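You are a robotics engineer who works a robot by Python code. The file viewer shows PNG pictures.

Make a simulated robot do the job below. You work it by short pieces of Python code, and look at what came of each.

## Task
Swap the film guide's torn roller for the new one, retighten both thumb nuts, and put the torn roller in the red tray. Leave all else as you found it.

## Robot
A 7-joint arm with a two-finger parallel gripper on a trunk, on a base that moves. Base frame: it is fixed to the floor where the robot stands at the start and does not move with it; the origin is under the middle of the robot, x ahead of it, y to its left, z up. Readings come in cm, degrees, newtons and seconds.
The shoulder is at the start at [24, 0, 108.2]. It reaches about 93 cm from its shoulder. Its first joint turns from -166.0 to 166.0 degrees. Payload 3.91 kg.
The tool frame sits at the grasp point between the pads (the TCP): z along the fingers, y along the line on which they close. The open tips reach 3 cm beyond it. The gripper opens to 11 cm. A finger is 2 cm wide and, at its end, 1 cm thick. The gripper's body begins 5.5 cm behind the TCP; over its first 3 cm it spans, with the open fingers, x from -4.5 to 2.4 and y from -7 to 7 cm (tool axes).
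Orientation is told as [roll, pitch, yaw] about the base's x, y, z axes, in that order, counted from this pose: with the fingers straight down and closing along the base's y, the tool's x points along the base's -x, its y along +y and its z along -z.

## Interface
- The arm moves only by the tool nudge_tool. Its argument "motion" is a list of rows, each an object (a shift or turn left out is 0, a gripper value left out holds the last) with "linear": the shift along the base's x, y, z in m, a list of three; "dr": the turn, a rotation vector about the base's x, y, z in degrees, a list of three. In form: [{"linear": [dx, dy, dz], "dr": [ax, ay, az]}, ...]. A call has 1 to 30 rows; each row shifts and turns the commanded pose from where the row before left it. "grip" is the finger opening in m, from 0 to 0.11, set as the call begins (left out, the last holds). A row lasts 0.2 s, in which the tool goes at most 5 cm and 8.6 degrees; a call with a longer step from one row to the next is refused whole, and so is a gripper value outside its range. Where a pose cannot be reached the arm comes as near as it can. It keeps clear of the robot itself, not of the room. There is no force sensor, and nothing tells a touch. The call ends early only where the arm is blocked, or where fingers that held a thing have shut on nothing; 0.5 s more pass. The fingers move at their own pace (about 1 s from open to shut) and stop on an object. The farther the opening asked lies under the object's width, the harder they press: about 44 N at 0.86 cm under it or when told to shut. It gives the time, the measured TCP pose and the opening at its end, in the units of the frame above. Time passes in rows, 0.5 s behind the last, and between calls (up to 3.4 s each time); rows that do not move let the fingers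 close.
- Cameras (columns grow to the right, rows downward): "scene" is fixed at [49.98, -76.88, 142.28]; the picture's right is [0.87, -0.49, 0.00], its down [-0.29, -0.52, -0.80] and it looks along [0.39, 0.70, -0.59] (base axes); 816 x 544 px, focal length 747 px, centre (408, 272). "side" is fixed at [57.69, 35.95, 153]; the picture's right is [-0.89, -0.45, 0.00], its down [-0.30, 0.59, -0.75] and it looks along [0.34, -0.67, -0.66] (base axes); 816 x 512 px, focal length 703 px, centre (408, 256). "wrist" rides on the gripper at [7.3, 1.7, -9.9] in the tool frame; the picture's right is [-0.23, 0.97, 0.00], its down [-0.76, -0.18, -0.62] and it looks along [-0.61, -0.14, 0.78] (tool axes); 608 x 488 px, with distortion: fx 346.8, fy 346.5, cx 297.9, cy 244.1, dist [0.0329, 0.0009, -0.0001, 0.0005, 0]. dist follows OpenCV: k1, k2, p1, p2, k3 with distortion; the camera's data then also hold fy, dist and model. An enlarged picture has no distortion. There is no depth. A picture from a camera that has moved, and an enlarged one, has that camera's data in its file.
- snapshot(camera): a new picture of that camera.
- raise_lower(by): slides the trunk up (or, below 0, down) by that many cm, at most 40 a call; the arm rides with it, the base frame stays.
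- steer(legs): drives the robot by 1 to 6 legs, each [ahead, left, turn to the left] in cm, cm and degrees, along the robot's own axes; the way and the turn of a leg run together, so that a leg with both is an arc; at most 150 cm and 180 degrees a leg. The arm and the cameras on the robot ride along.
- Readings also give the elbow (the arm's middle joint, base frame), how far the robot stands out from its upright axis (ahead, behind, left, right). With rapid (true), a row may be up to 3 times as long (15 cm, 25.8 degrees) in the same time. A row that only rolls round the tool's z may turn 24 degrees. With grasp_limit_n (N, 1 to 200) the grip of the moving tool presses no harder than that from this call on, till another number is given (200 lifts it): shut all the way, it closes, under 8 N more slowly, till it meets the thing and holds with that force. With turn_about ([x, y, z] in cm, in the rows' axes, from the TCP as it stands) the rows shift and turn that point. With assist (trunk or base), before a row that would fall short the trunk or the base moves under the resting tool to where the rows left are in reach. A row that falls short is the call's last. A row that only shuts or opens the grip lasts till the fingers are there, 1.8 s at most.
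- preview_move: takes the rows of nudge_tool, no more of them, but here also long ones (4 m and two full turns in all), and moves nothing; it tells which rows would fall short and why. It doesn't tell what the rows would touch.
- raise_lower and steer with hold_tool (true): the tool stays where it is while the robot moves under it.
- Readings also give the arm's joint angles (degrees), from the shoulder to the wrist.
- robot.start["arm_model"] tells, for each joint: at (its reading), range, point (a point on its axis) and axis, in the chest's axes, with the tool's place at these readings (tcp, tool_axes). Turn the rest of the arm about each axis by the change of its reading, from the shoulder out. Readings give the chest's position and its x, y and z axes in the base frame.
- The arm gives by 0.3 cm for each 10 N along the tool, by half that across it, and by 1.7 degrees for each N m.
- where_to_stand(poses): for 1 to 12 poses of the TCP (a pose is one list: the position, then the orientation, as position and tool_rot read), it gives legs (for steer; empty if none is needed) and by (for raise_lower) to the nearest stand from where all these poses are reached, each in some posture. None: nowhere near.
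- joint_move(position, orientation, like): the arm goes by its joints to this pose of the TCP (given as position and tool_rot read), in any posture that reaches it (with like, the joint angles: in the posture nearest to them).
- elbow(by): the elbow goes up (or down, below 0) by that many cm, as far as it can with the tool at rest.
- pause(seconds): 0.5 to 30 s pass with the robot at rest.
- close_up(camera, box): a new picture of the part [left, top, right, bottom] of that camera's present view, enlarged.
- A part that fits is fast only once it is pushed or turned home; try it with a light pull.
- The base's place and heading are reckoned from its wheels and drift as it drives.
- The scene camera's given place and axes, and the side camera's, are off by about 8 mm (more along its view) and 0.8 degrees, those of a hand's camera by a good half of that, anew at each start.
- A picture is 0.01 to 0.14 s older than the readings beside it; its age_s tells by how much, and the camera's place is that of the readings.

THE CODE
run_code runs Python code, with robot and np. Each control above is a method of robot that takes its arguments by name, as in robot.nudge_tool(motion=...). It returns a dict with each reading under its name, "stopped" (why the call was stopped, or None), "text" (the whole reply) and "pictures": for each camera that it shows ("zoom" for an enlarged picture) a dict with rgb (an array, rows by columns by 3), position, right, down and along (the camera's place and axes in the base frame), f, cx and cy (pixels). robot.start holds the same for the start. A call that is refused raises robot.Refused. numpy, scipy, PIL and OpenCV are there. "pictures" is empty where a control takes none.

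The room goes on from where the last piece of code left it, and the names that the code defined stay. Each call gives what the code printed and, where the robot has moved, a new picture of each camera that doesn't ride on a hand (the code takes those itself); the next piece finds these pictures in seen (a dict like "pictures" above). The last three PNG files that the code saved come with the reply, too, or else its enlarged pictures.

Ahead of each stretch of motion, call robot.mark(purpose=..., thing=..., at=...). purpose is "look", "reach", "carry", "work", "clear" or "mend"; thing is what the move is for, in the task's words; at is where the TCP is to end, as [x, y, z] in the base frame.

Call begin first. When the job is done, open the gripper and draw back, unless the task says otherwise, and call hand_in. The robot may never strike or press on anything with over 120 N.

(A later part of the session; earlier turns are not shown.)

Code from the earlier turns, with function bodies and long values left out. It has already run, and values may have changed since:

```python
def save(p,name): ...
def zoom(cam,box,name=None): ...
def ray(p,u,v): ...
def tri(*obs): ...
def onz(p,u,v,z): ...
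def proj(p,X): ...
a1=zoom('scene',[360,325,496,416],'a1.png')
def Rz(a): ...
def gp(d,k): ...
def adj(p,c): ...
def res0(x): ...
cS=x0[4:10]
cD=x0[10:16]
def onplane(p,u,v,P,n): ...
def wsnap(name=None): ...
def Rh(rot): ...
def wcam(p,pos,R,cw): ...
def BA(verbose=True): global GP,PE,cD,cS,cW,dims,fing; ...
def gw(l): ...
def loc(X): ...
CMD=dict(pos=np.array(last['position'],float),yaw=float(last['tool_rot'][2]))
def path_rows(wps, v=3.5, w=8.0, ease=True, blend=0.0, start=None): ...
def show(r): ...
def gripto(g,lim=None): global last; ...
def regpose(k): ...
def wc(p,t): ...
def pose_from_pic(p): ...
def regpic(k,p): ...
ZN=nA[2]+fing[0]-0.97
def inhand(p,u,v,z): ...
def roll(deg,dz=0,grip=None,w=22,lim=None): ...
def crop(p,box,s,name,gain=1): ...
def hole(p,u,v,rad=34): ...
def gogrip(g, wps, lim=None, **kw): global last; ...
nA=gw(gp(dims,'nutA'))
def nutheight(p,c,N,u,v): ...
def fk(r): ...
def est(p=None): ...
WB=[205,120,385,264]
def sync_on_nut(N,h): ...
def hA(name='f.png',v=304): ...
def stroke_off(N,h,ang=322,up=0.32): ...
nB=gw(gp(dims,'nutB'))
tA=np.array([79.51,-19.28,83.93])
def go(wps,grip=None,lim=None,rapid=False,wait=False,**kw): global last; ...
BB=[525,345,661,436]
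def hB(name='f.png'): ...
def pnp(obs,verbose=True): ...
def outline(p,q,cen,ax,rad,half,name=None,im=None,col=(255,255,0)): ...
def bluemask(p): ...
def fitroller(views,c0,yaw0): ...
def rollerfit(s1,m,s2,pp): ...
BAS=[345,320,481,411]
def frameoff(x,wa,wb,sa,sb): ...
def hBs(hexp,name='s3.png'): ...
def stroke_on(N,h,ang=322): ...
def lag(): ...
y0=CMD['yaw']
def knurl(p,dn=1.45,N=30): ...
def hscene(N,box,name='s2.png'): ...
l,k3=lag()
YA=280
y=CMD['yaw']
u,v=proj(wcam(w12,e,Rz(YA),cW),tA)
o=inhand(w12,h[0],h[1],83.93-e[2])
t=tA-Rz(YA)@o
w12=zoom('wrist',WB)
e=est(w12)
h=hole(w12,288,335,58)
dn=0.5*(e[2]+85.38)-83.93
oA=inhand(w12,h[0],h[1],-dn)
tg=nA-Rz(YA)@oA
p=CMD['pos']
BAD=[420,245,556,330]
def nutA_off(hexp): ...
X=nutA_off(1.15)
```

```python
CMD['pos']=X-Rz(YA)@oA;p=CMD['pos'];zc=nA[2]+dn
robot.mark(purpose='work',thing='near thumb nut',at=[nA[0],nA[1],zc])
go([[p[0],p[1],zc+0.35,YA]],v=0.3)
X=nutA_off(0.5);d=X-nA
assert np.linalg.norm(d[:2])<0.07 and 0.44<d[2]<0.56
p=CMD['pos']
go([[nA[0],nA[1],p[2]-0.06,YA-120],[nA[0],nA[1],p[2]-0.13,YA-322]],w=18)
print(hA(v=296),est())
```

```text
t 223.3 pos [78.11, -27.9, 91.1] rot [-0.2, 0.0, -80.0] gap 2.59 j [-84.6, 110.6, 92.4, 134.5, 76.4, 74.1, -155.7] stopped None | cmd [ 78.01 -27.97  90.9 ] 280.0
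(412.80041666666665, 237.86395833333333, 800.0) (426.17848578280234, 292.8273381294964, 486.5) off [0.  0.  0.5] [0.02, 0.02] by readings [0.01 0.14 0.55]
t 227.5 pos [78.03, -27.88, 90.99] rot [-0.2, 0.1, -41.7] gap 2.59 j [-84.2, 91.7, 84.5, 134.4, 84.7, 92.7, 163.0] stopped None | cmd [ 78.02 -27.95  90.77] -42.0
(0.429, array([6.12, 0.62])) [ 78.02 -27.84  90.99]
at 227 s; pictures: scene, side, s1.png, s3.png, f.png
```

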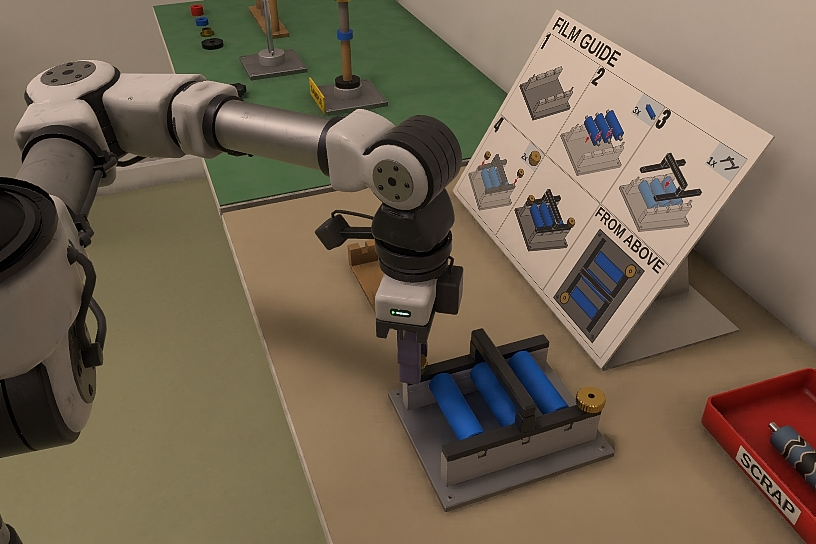

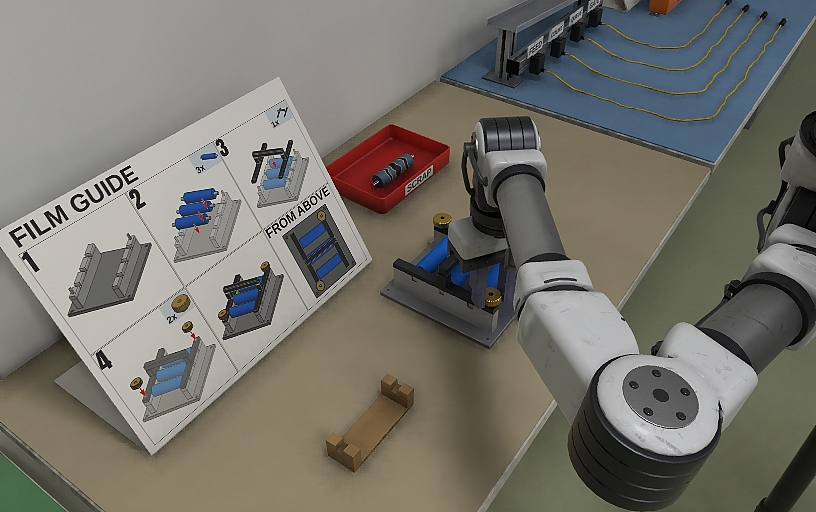

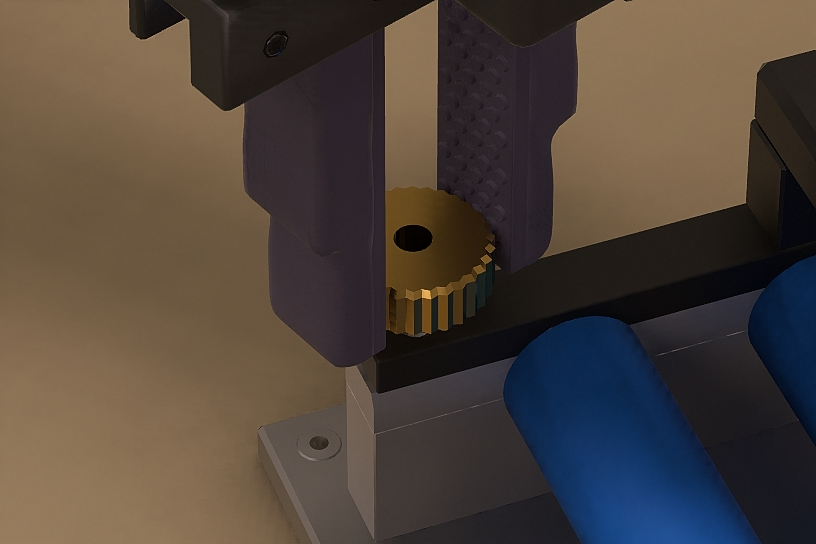

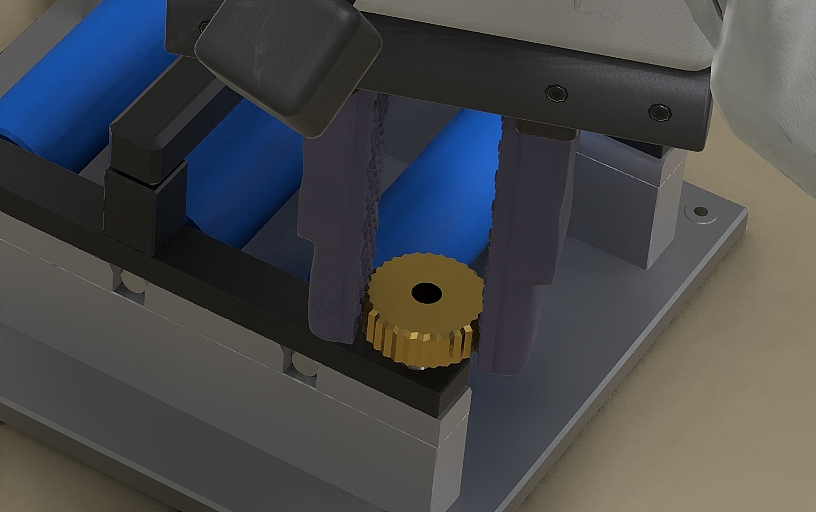

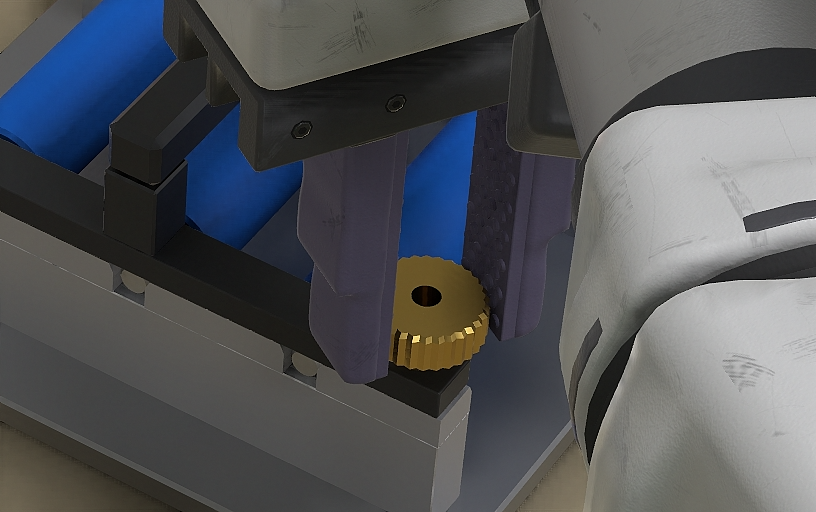

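```python
baseA=0.009
def hAs(hexp,name='s3.png'):
    s3=zoom('side',BAD,name);u,v=proj(adj(s3,cD),nA+[0,0,hexp]);h=hole(s3,u,v,24);return nutheight(s3,cD,nA,*h[:2])[0]-baseA,h[2]
print(hAs(0.41))
r=gogrip(3.7,[[nA[0],nA[1],ZN+0.38,CMD['yaw']+322]],w=23);assert not r['stopped']
h,a=hAs(0.41);print(h,a);assert abs(h-0.41)<0.03
for k in range(4):
    stroke_on(nA,h)
    hs,a=hAs(h-0.09);print(k,'height',hs,a)
    if abs(hs-(h-0.0894))>0.03: print('odd');break
    h=hs
```

```text
(0.40399999999999997, 475.5)
t 231.8 pos [78.04, -27.95, 91.26] rot [0.1, 0.0, -79.7] gap 3.71 j [-84.8, 110.2, 92.1, 134.7, 76.8, 74.4, -156.2] stopped None | cmd [ 78.02 -27.95  91.02] 280.0
0.40399999999999997 479.0
est [ 77.98 -27.88  91.12] hole 289 332 2236.0 nut in hand [ 0.06  0.01 -1.61] true [ 78.01 -27.9   91.12]
t 235.8 pos [78.15, -28.02, 91.04] rot [0.1, 0.0, -42.1] gap 2.64 j [-84.1, 91.3, 84.4, 134.7, 85.2, 93.1, 163.1] stopped None | cmd [ 78.02 -27.95  90.98] -42.0
t 239.9 pos [78.23, -27.96, 91.0] rot [0.0, -0.2, -79.7] gap 3.74 j [-84.7, 109.8, 92.1, 134.5, 77.0, 74.6, -156.4] stopped None | cmd [ 78.02 -27.95  90.96] 280.0
0 height 0.315 481.0
est [ 78.13 -27.88  91.03] hole 280 331 2238.0 nut in hand [ 0.02 -0.09 -1.6 ] true [ 78.11 -27.92  91.03]
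t 244.4 pos [78.13, -28.07, 91.01] rot [0.0, -0.1, -41.9] gap 2.61 j [-84.3, 91.4, 84.4, 134.7, 85.1, 92.7, 163.0] stopped None | cmd [ 78.02 -27.95  90.9 ] -42.0
t 248.7 pos [78.16, -27.98, 90.77] rot [0.1, 0.1, -79.7] gap 3.7 j [-84.6, 109.3, 92.2, 134.7, 77.7, 75.0, -156.7] stopped None | cmd [ 78.02 -27.95  90.87] 280.0
1 height 0.224 480.0
est [ 78.04 -27.92  90.81] hole 287 335 2284.0 nut in hand [ 0.01 -0.   -1.48] true [ 78.02 -27.94  90.81]
t 252.9 pos [77.97, -27.88, 90.82] rot [0.0, 0.1, -41.8] gap 2.58 j [-84.1, 91.1, 84.8, 134.7, 85.5, 93.1, 162.8] stopped None | cmd [ 78.02 -27.95  90.75] -42.0
t 257.2 pos [78.02, -27.9, 90.79] rot [0.2, 0.0, -79.7] gap 3.66 j [-84.6, 108.1, 92.0, 134.7, 78.4, 76.0, -156.9] stopped None | cmd [ 78.02 -27.95  90.78] 280.0
2 height 0.13999999999999999 474.5
est [ 78.   -27.89  90.7 ] hole 286 340 2261.5 nut in hand [ 0.04 -0.03 -1.45] true [ 78.04 -27.91  90.7 ]
t 261.5 pos [78.09, -28.01, 90.57] rot [0.1, 0.0, -41.9] gap 2.59 j [-84.1, 91.3, 85.2, 134.8, 85.8, 92.5, 162.9] stopped None | cmd [ 78.02 -27.95  90.65] -42.0
t 265.7 pos [78.17, -28.08, 90.7] rot [0.0, 0.0, -79.8] gap 3.7 j [-84.5, 107.3, 92.1, 134.8, 79.0, 76.4, -157.2] stopped None | cmd [ 78.02 -27.95  90.69] 280.0
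3 height 0.049999999999999996 488.0
at 266 s; pictures: scene, side, s3.png
```

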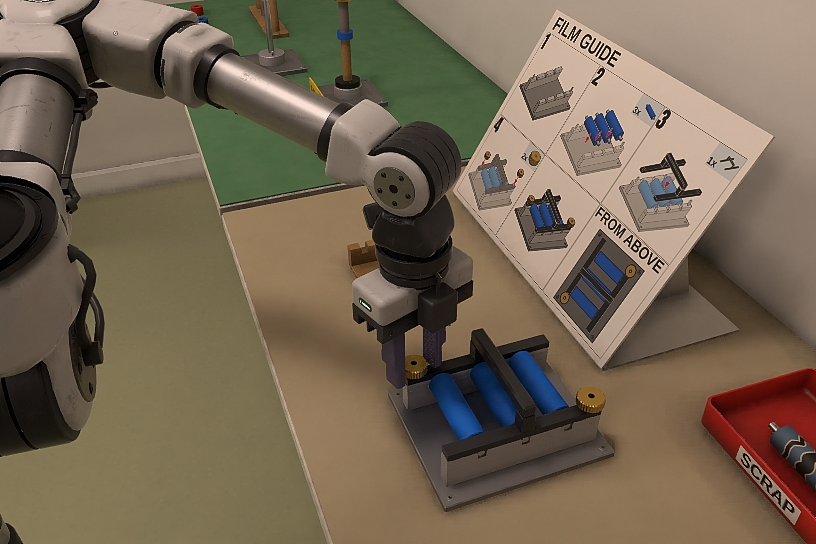

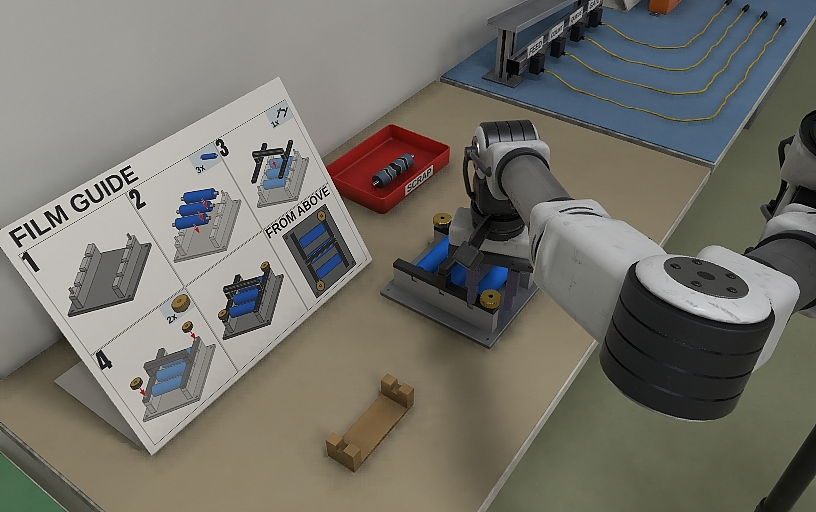

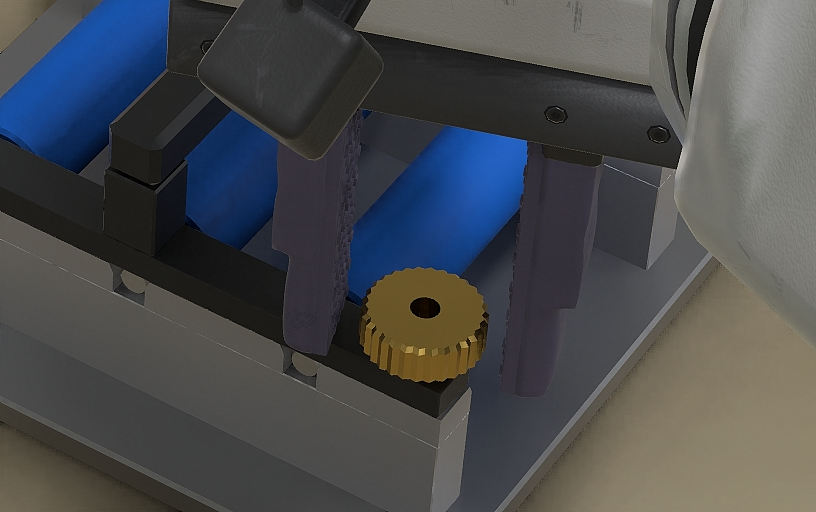

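```python
c=CMD['pos'].copy();k0=sync_on_nut(nA,0.05);CMD['pos']=0.5*(c+CMD['pos']);save(k0,'k0.png')
z=CMD['pos'][2];y0=CMD['yaw']
r1_,e1_=path_rows([[nA[0],nA[1],z-0.02,y0-60],[nA[0],nA[1],z-0.05,y0-190]],w=18)
r2_,e2_=path_rows([[nA[0],nA[1],z-0.05,y0-213]],w=6,ease=False,start=e1_)
last=robot.nudge_tool(motion=[{'linear':[0,0,0]}]+r1_+r2_,grip=0.0);CMD['pos']=e2_[:3].copy();CMD['yaw']=float(e2_[3]);show(last)
l,k1=lag();save(k1,'k1.png');print('lag',l,knurl(k0),knurl(k1))
```

```text
est [ 78.01 -27.95  90.54] hole 285 337 2308.5 nut in hand [-0.03 -0.01 -1.38] true [ 78.04 -27.99  90.54]
t 269.9 pos [78.1, -27.92, 90.43] rot [0.2, -0.3, 68.0] gap 2.65 j [-84.3, 95.0, 86.8, 134.7, 84.4, 88.9, 53.3] stopped None | cmd [ 78.02 -27.95  90.57] 67.0
lag 1.02 (5.03, 9.5, (285.2, 337.4)) (5.78, 5.22, (286.3, 337.7))
at 270 s; pictures: scene, side, k0.png, k1.png
```

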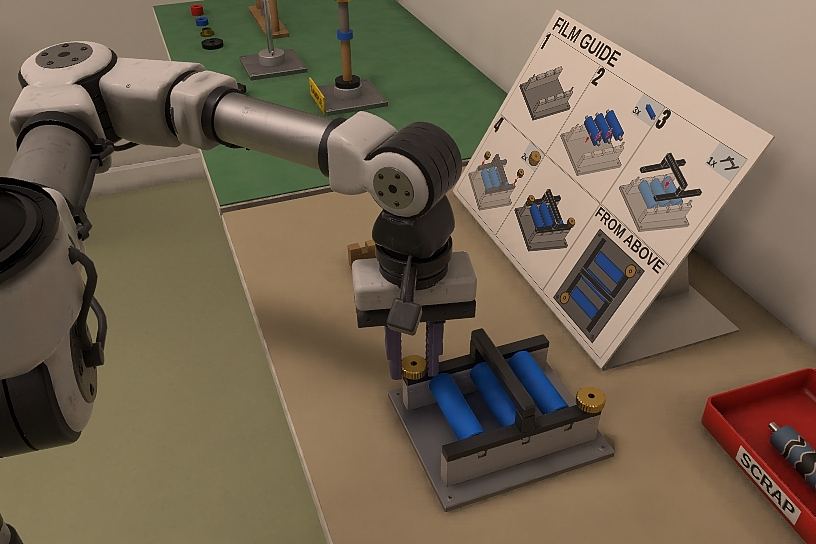

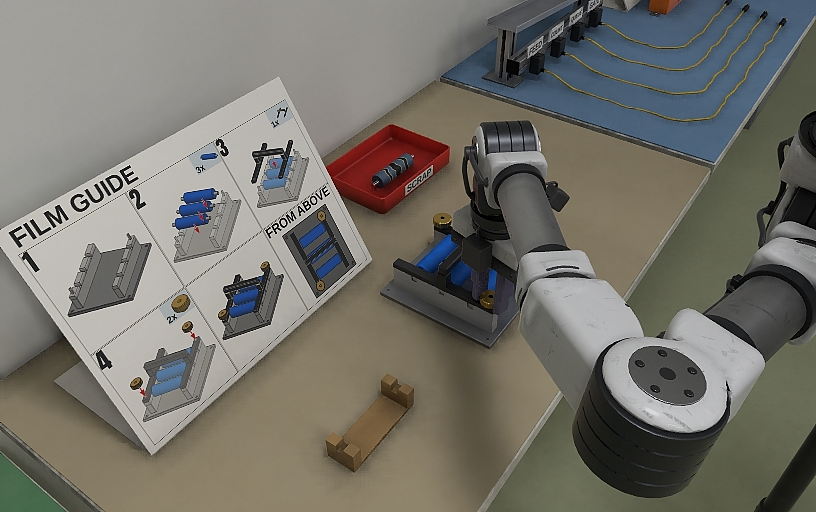

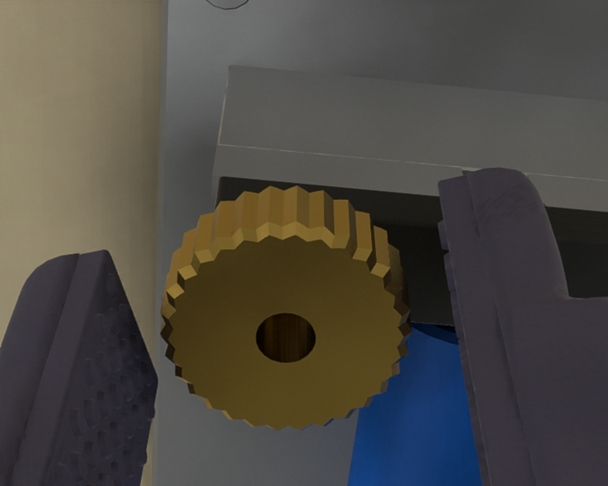

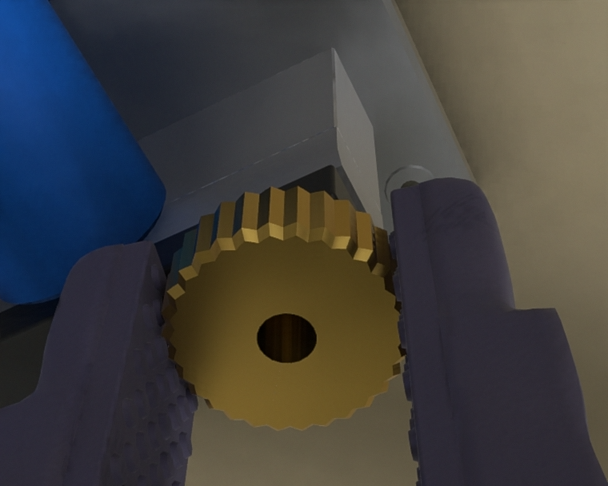

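```python
print(hscene(nA,BAS,'s1.png'),nutheight(a1,cS,nA,*hole(a1,323,229,27)[:2]))
roll(-7,w=4)
l,k3=lag();save(k3,'k3.png');print('turned',y0-CMD['yaw'],'lag',l,knurl(k3),hscene(nA,BAS,'s2.png'))
```

```text
((-0.012, array([ 0.54, -0.  ])), 802.0) (-0.009, array([ 0.62, -0.  ]))
t 270.7 pos [78.08, -27.95, 90.44] rot [0.0, 0.0, 60.5] gap 2.61 j [-84.5, 94.6, 86.6, 134.7, 84.3, 89.1, 61.0] stopped None | cmd [ 78.02 -27.95  90.57] 60.0
turned 220.0 lag 0.48 (1.1, 4.16, (287.1, 340.8)) ((-0.011, array([ 0.75, -0.  ])), 799.5)
at 271 s; pictures: scene, side, s1.png, k3.png, s2.png
```

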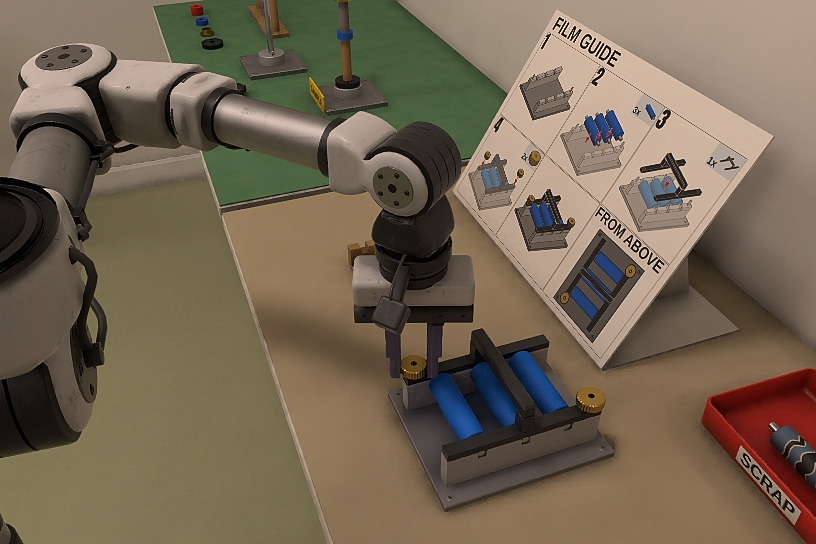

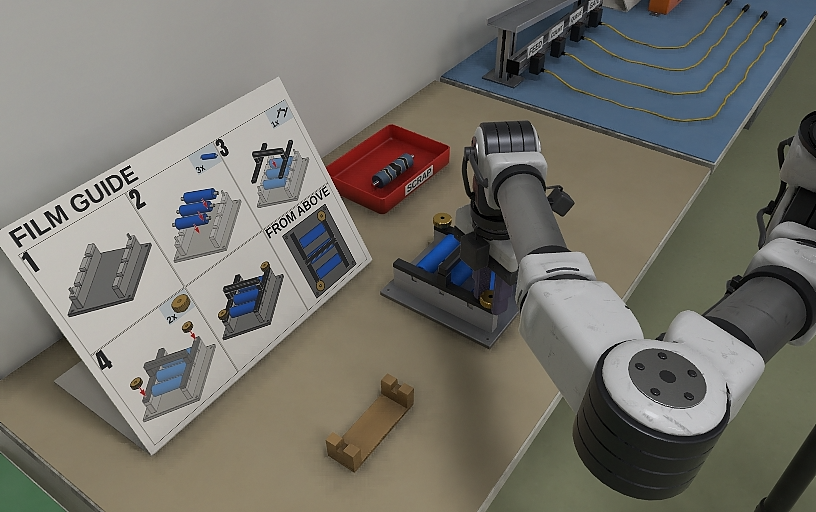

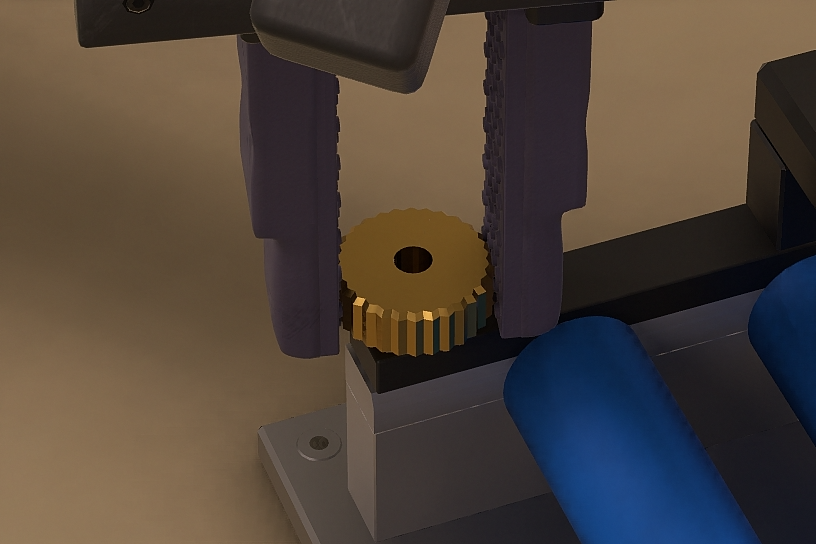

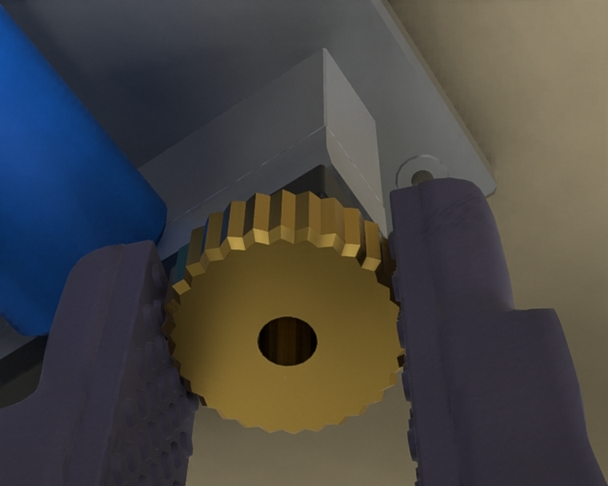

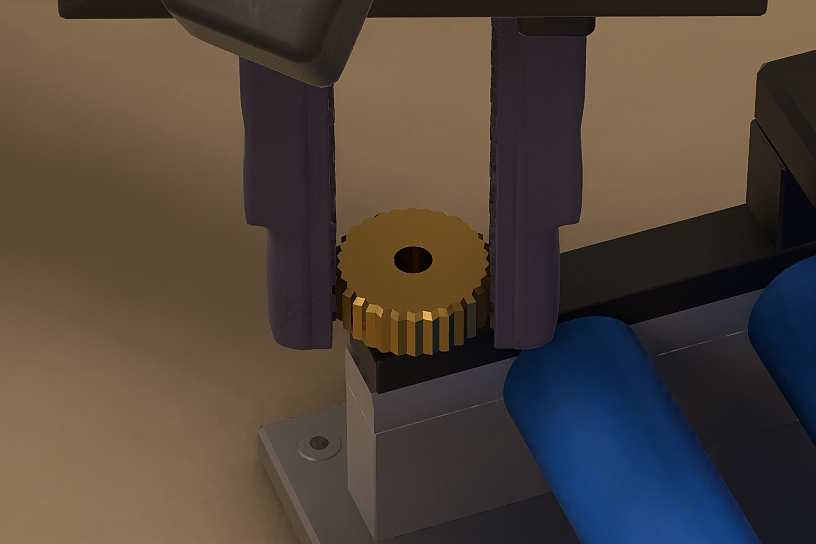

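```python
robot.mark(purpose='clear',thing='near thumb nut',at=[74,-19,106])
gripto(4.2)
p=CMD['pos'];y=CMD['yaw']
go([[p[0],p[1],98,y],[74,-19,106,y]],v=3,blend=3,grip=7)
print(hscene(nA,BAS,None),hscene(nB,BB,None))
e1=zoom('scene',[380,310,630,520],'e1.png');e2=zoom('side',[370,200,560,355],'e2.png');e3=zoom('side',[315,115,475,220],'e3.png')
```

```text
t 271.6 pos [78.1, -28.0, 90.61] rot [0.0, 0.0, 60.5] gap 4.23 j [-84.6, 94.7, 86.5, 134.8, 84.2, 89.1, 61.0] stopped None | cmd [ 78.02 -27.95  90.57] 60.0
t 273.7 pos [74.0, -19.07, 106.02] rot [0.0, 0.0, 60.3] gap 6.99 j [-102.0, 104.6, 64.5, 128.6, 62.3, 99.7, 79.1] stopped None | cmd [ 74. -19. 106.] 60.0
((-0.011, array([ 0.63, -0.  ])), 803.0) ((-0.006, array([1.34, 0.27])), 936.5)
at 274 s; pictures: scene, side, e1.png, e2.png, e3.png
```

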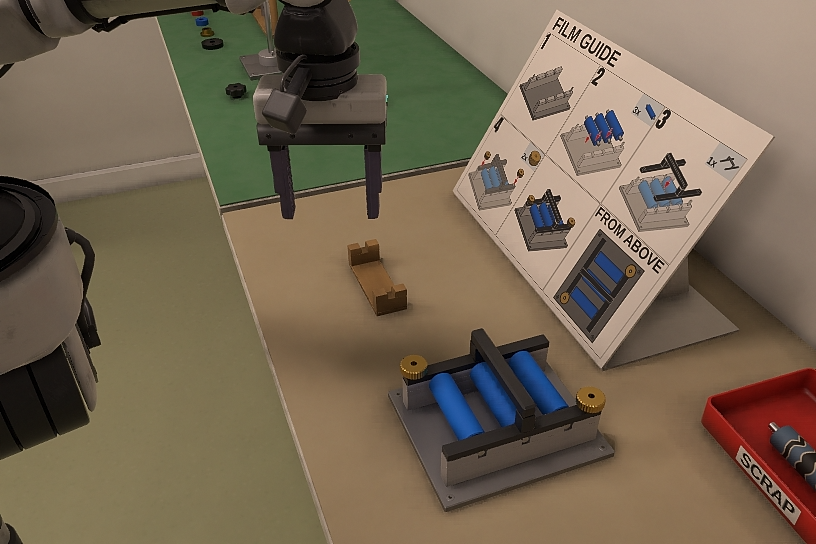

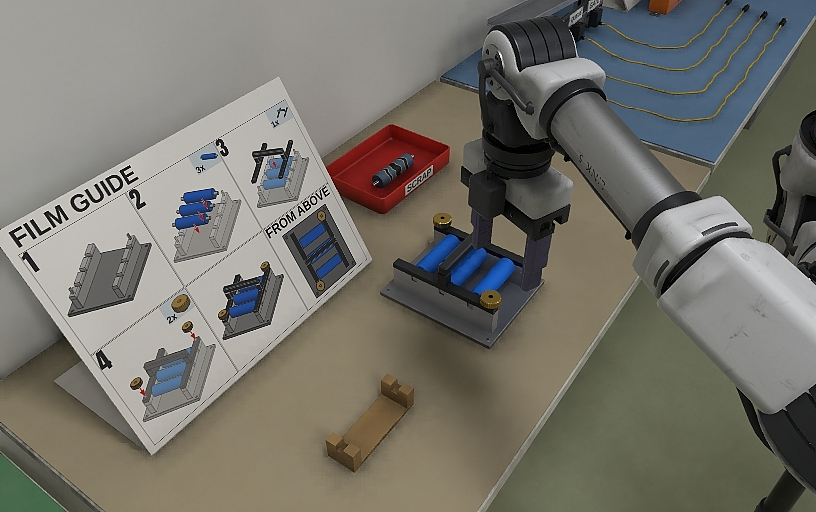

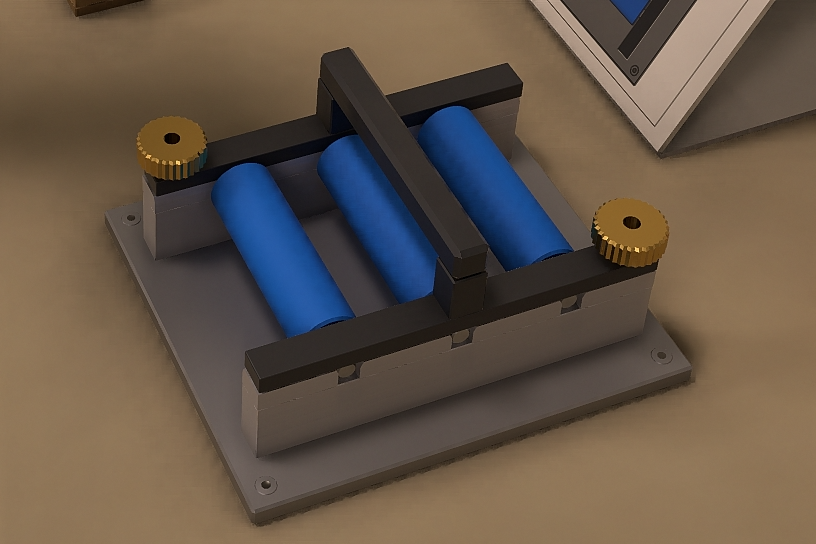

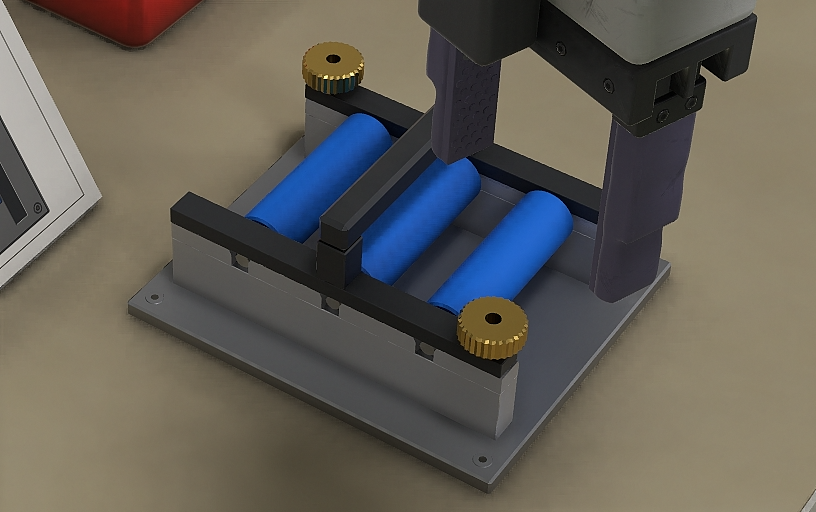

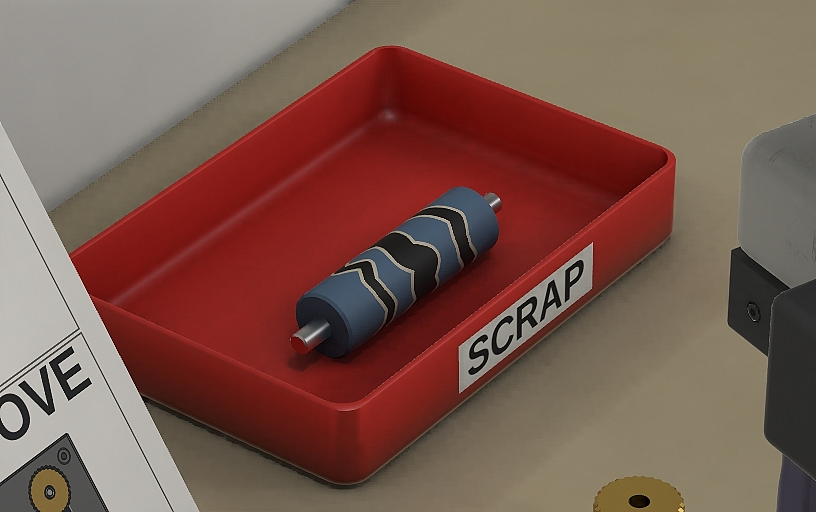

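Request:
hand_in()

```text
Handed in.
```

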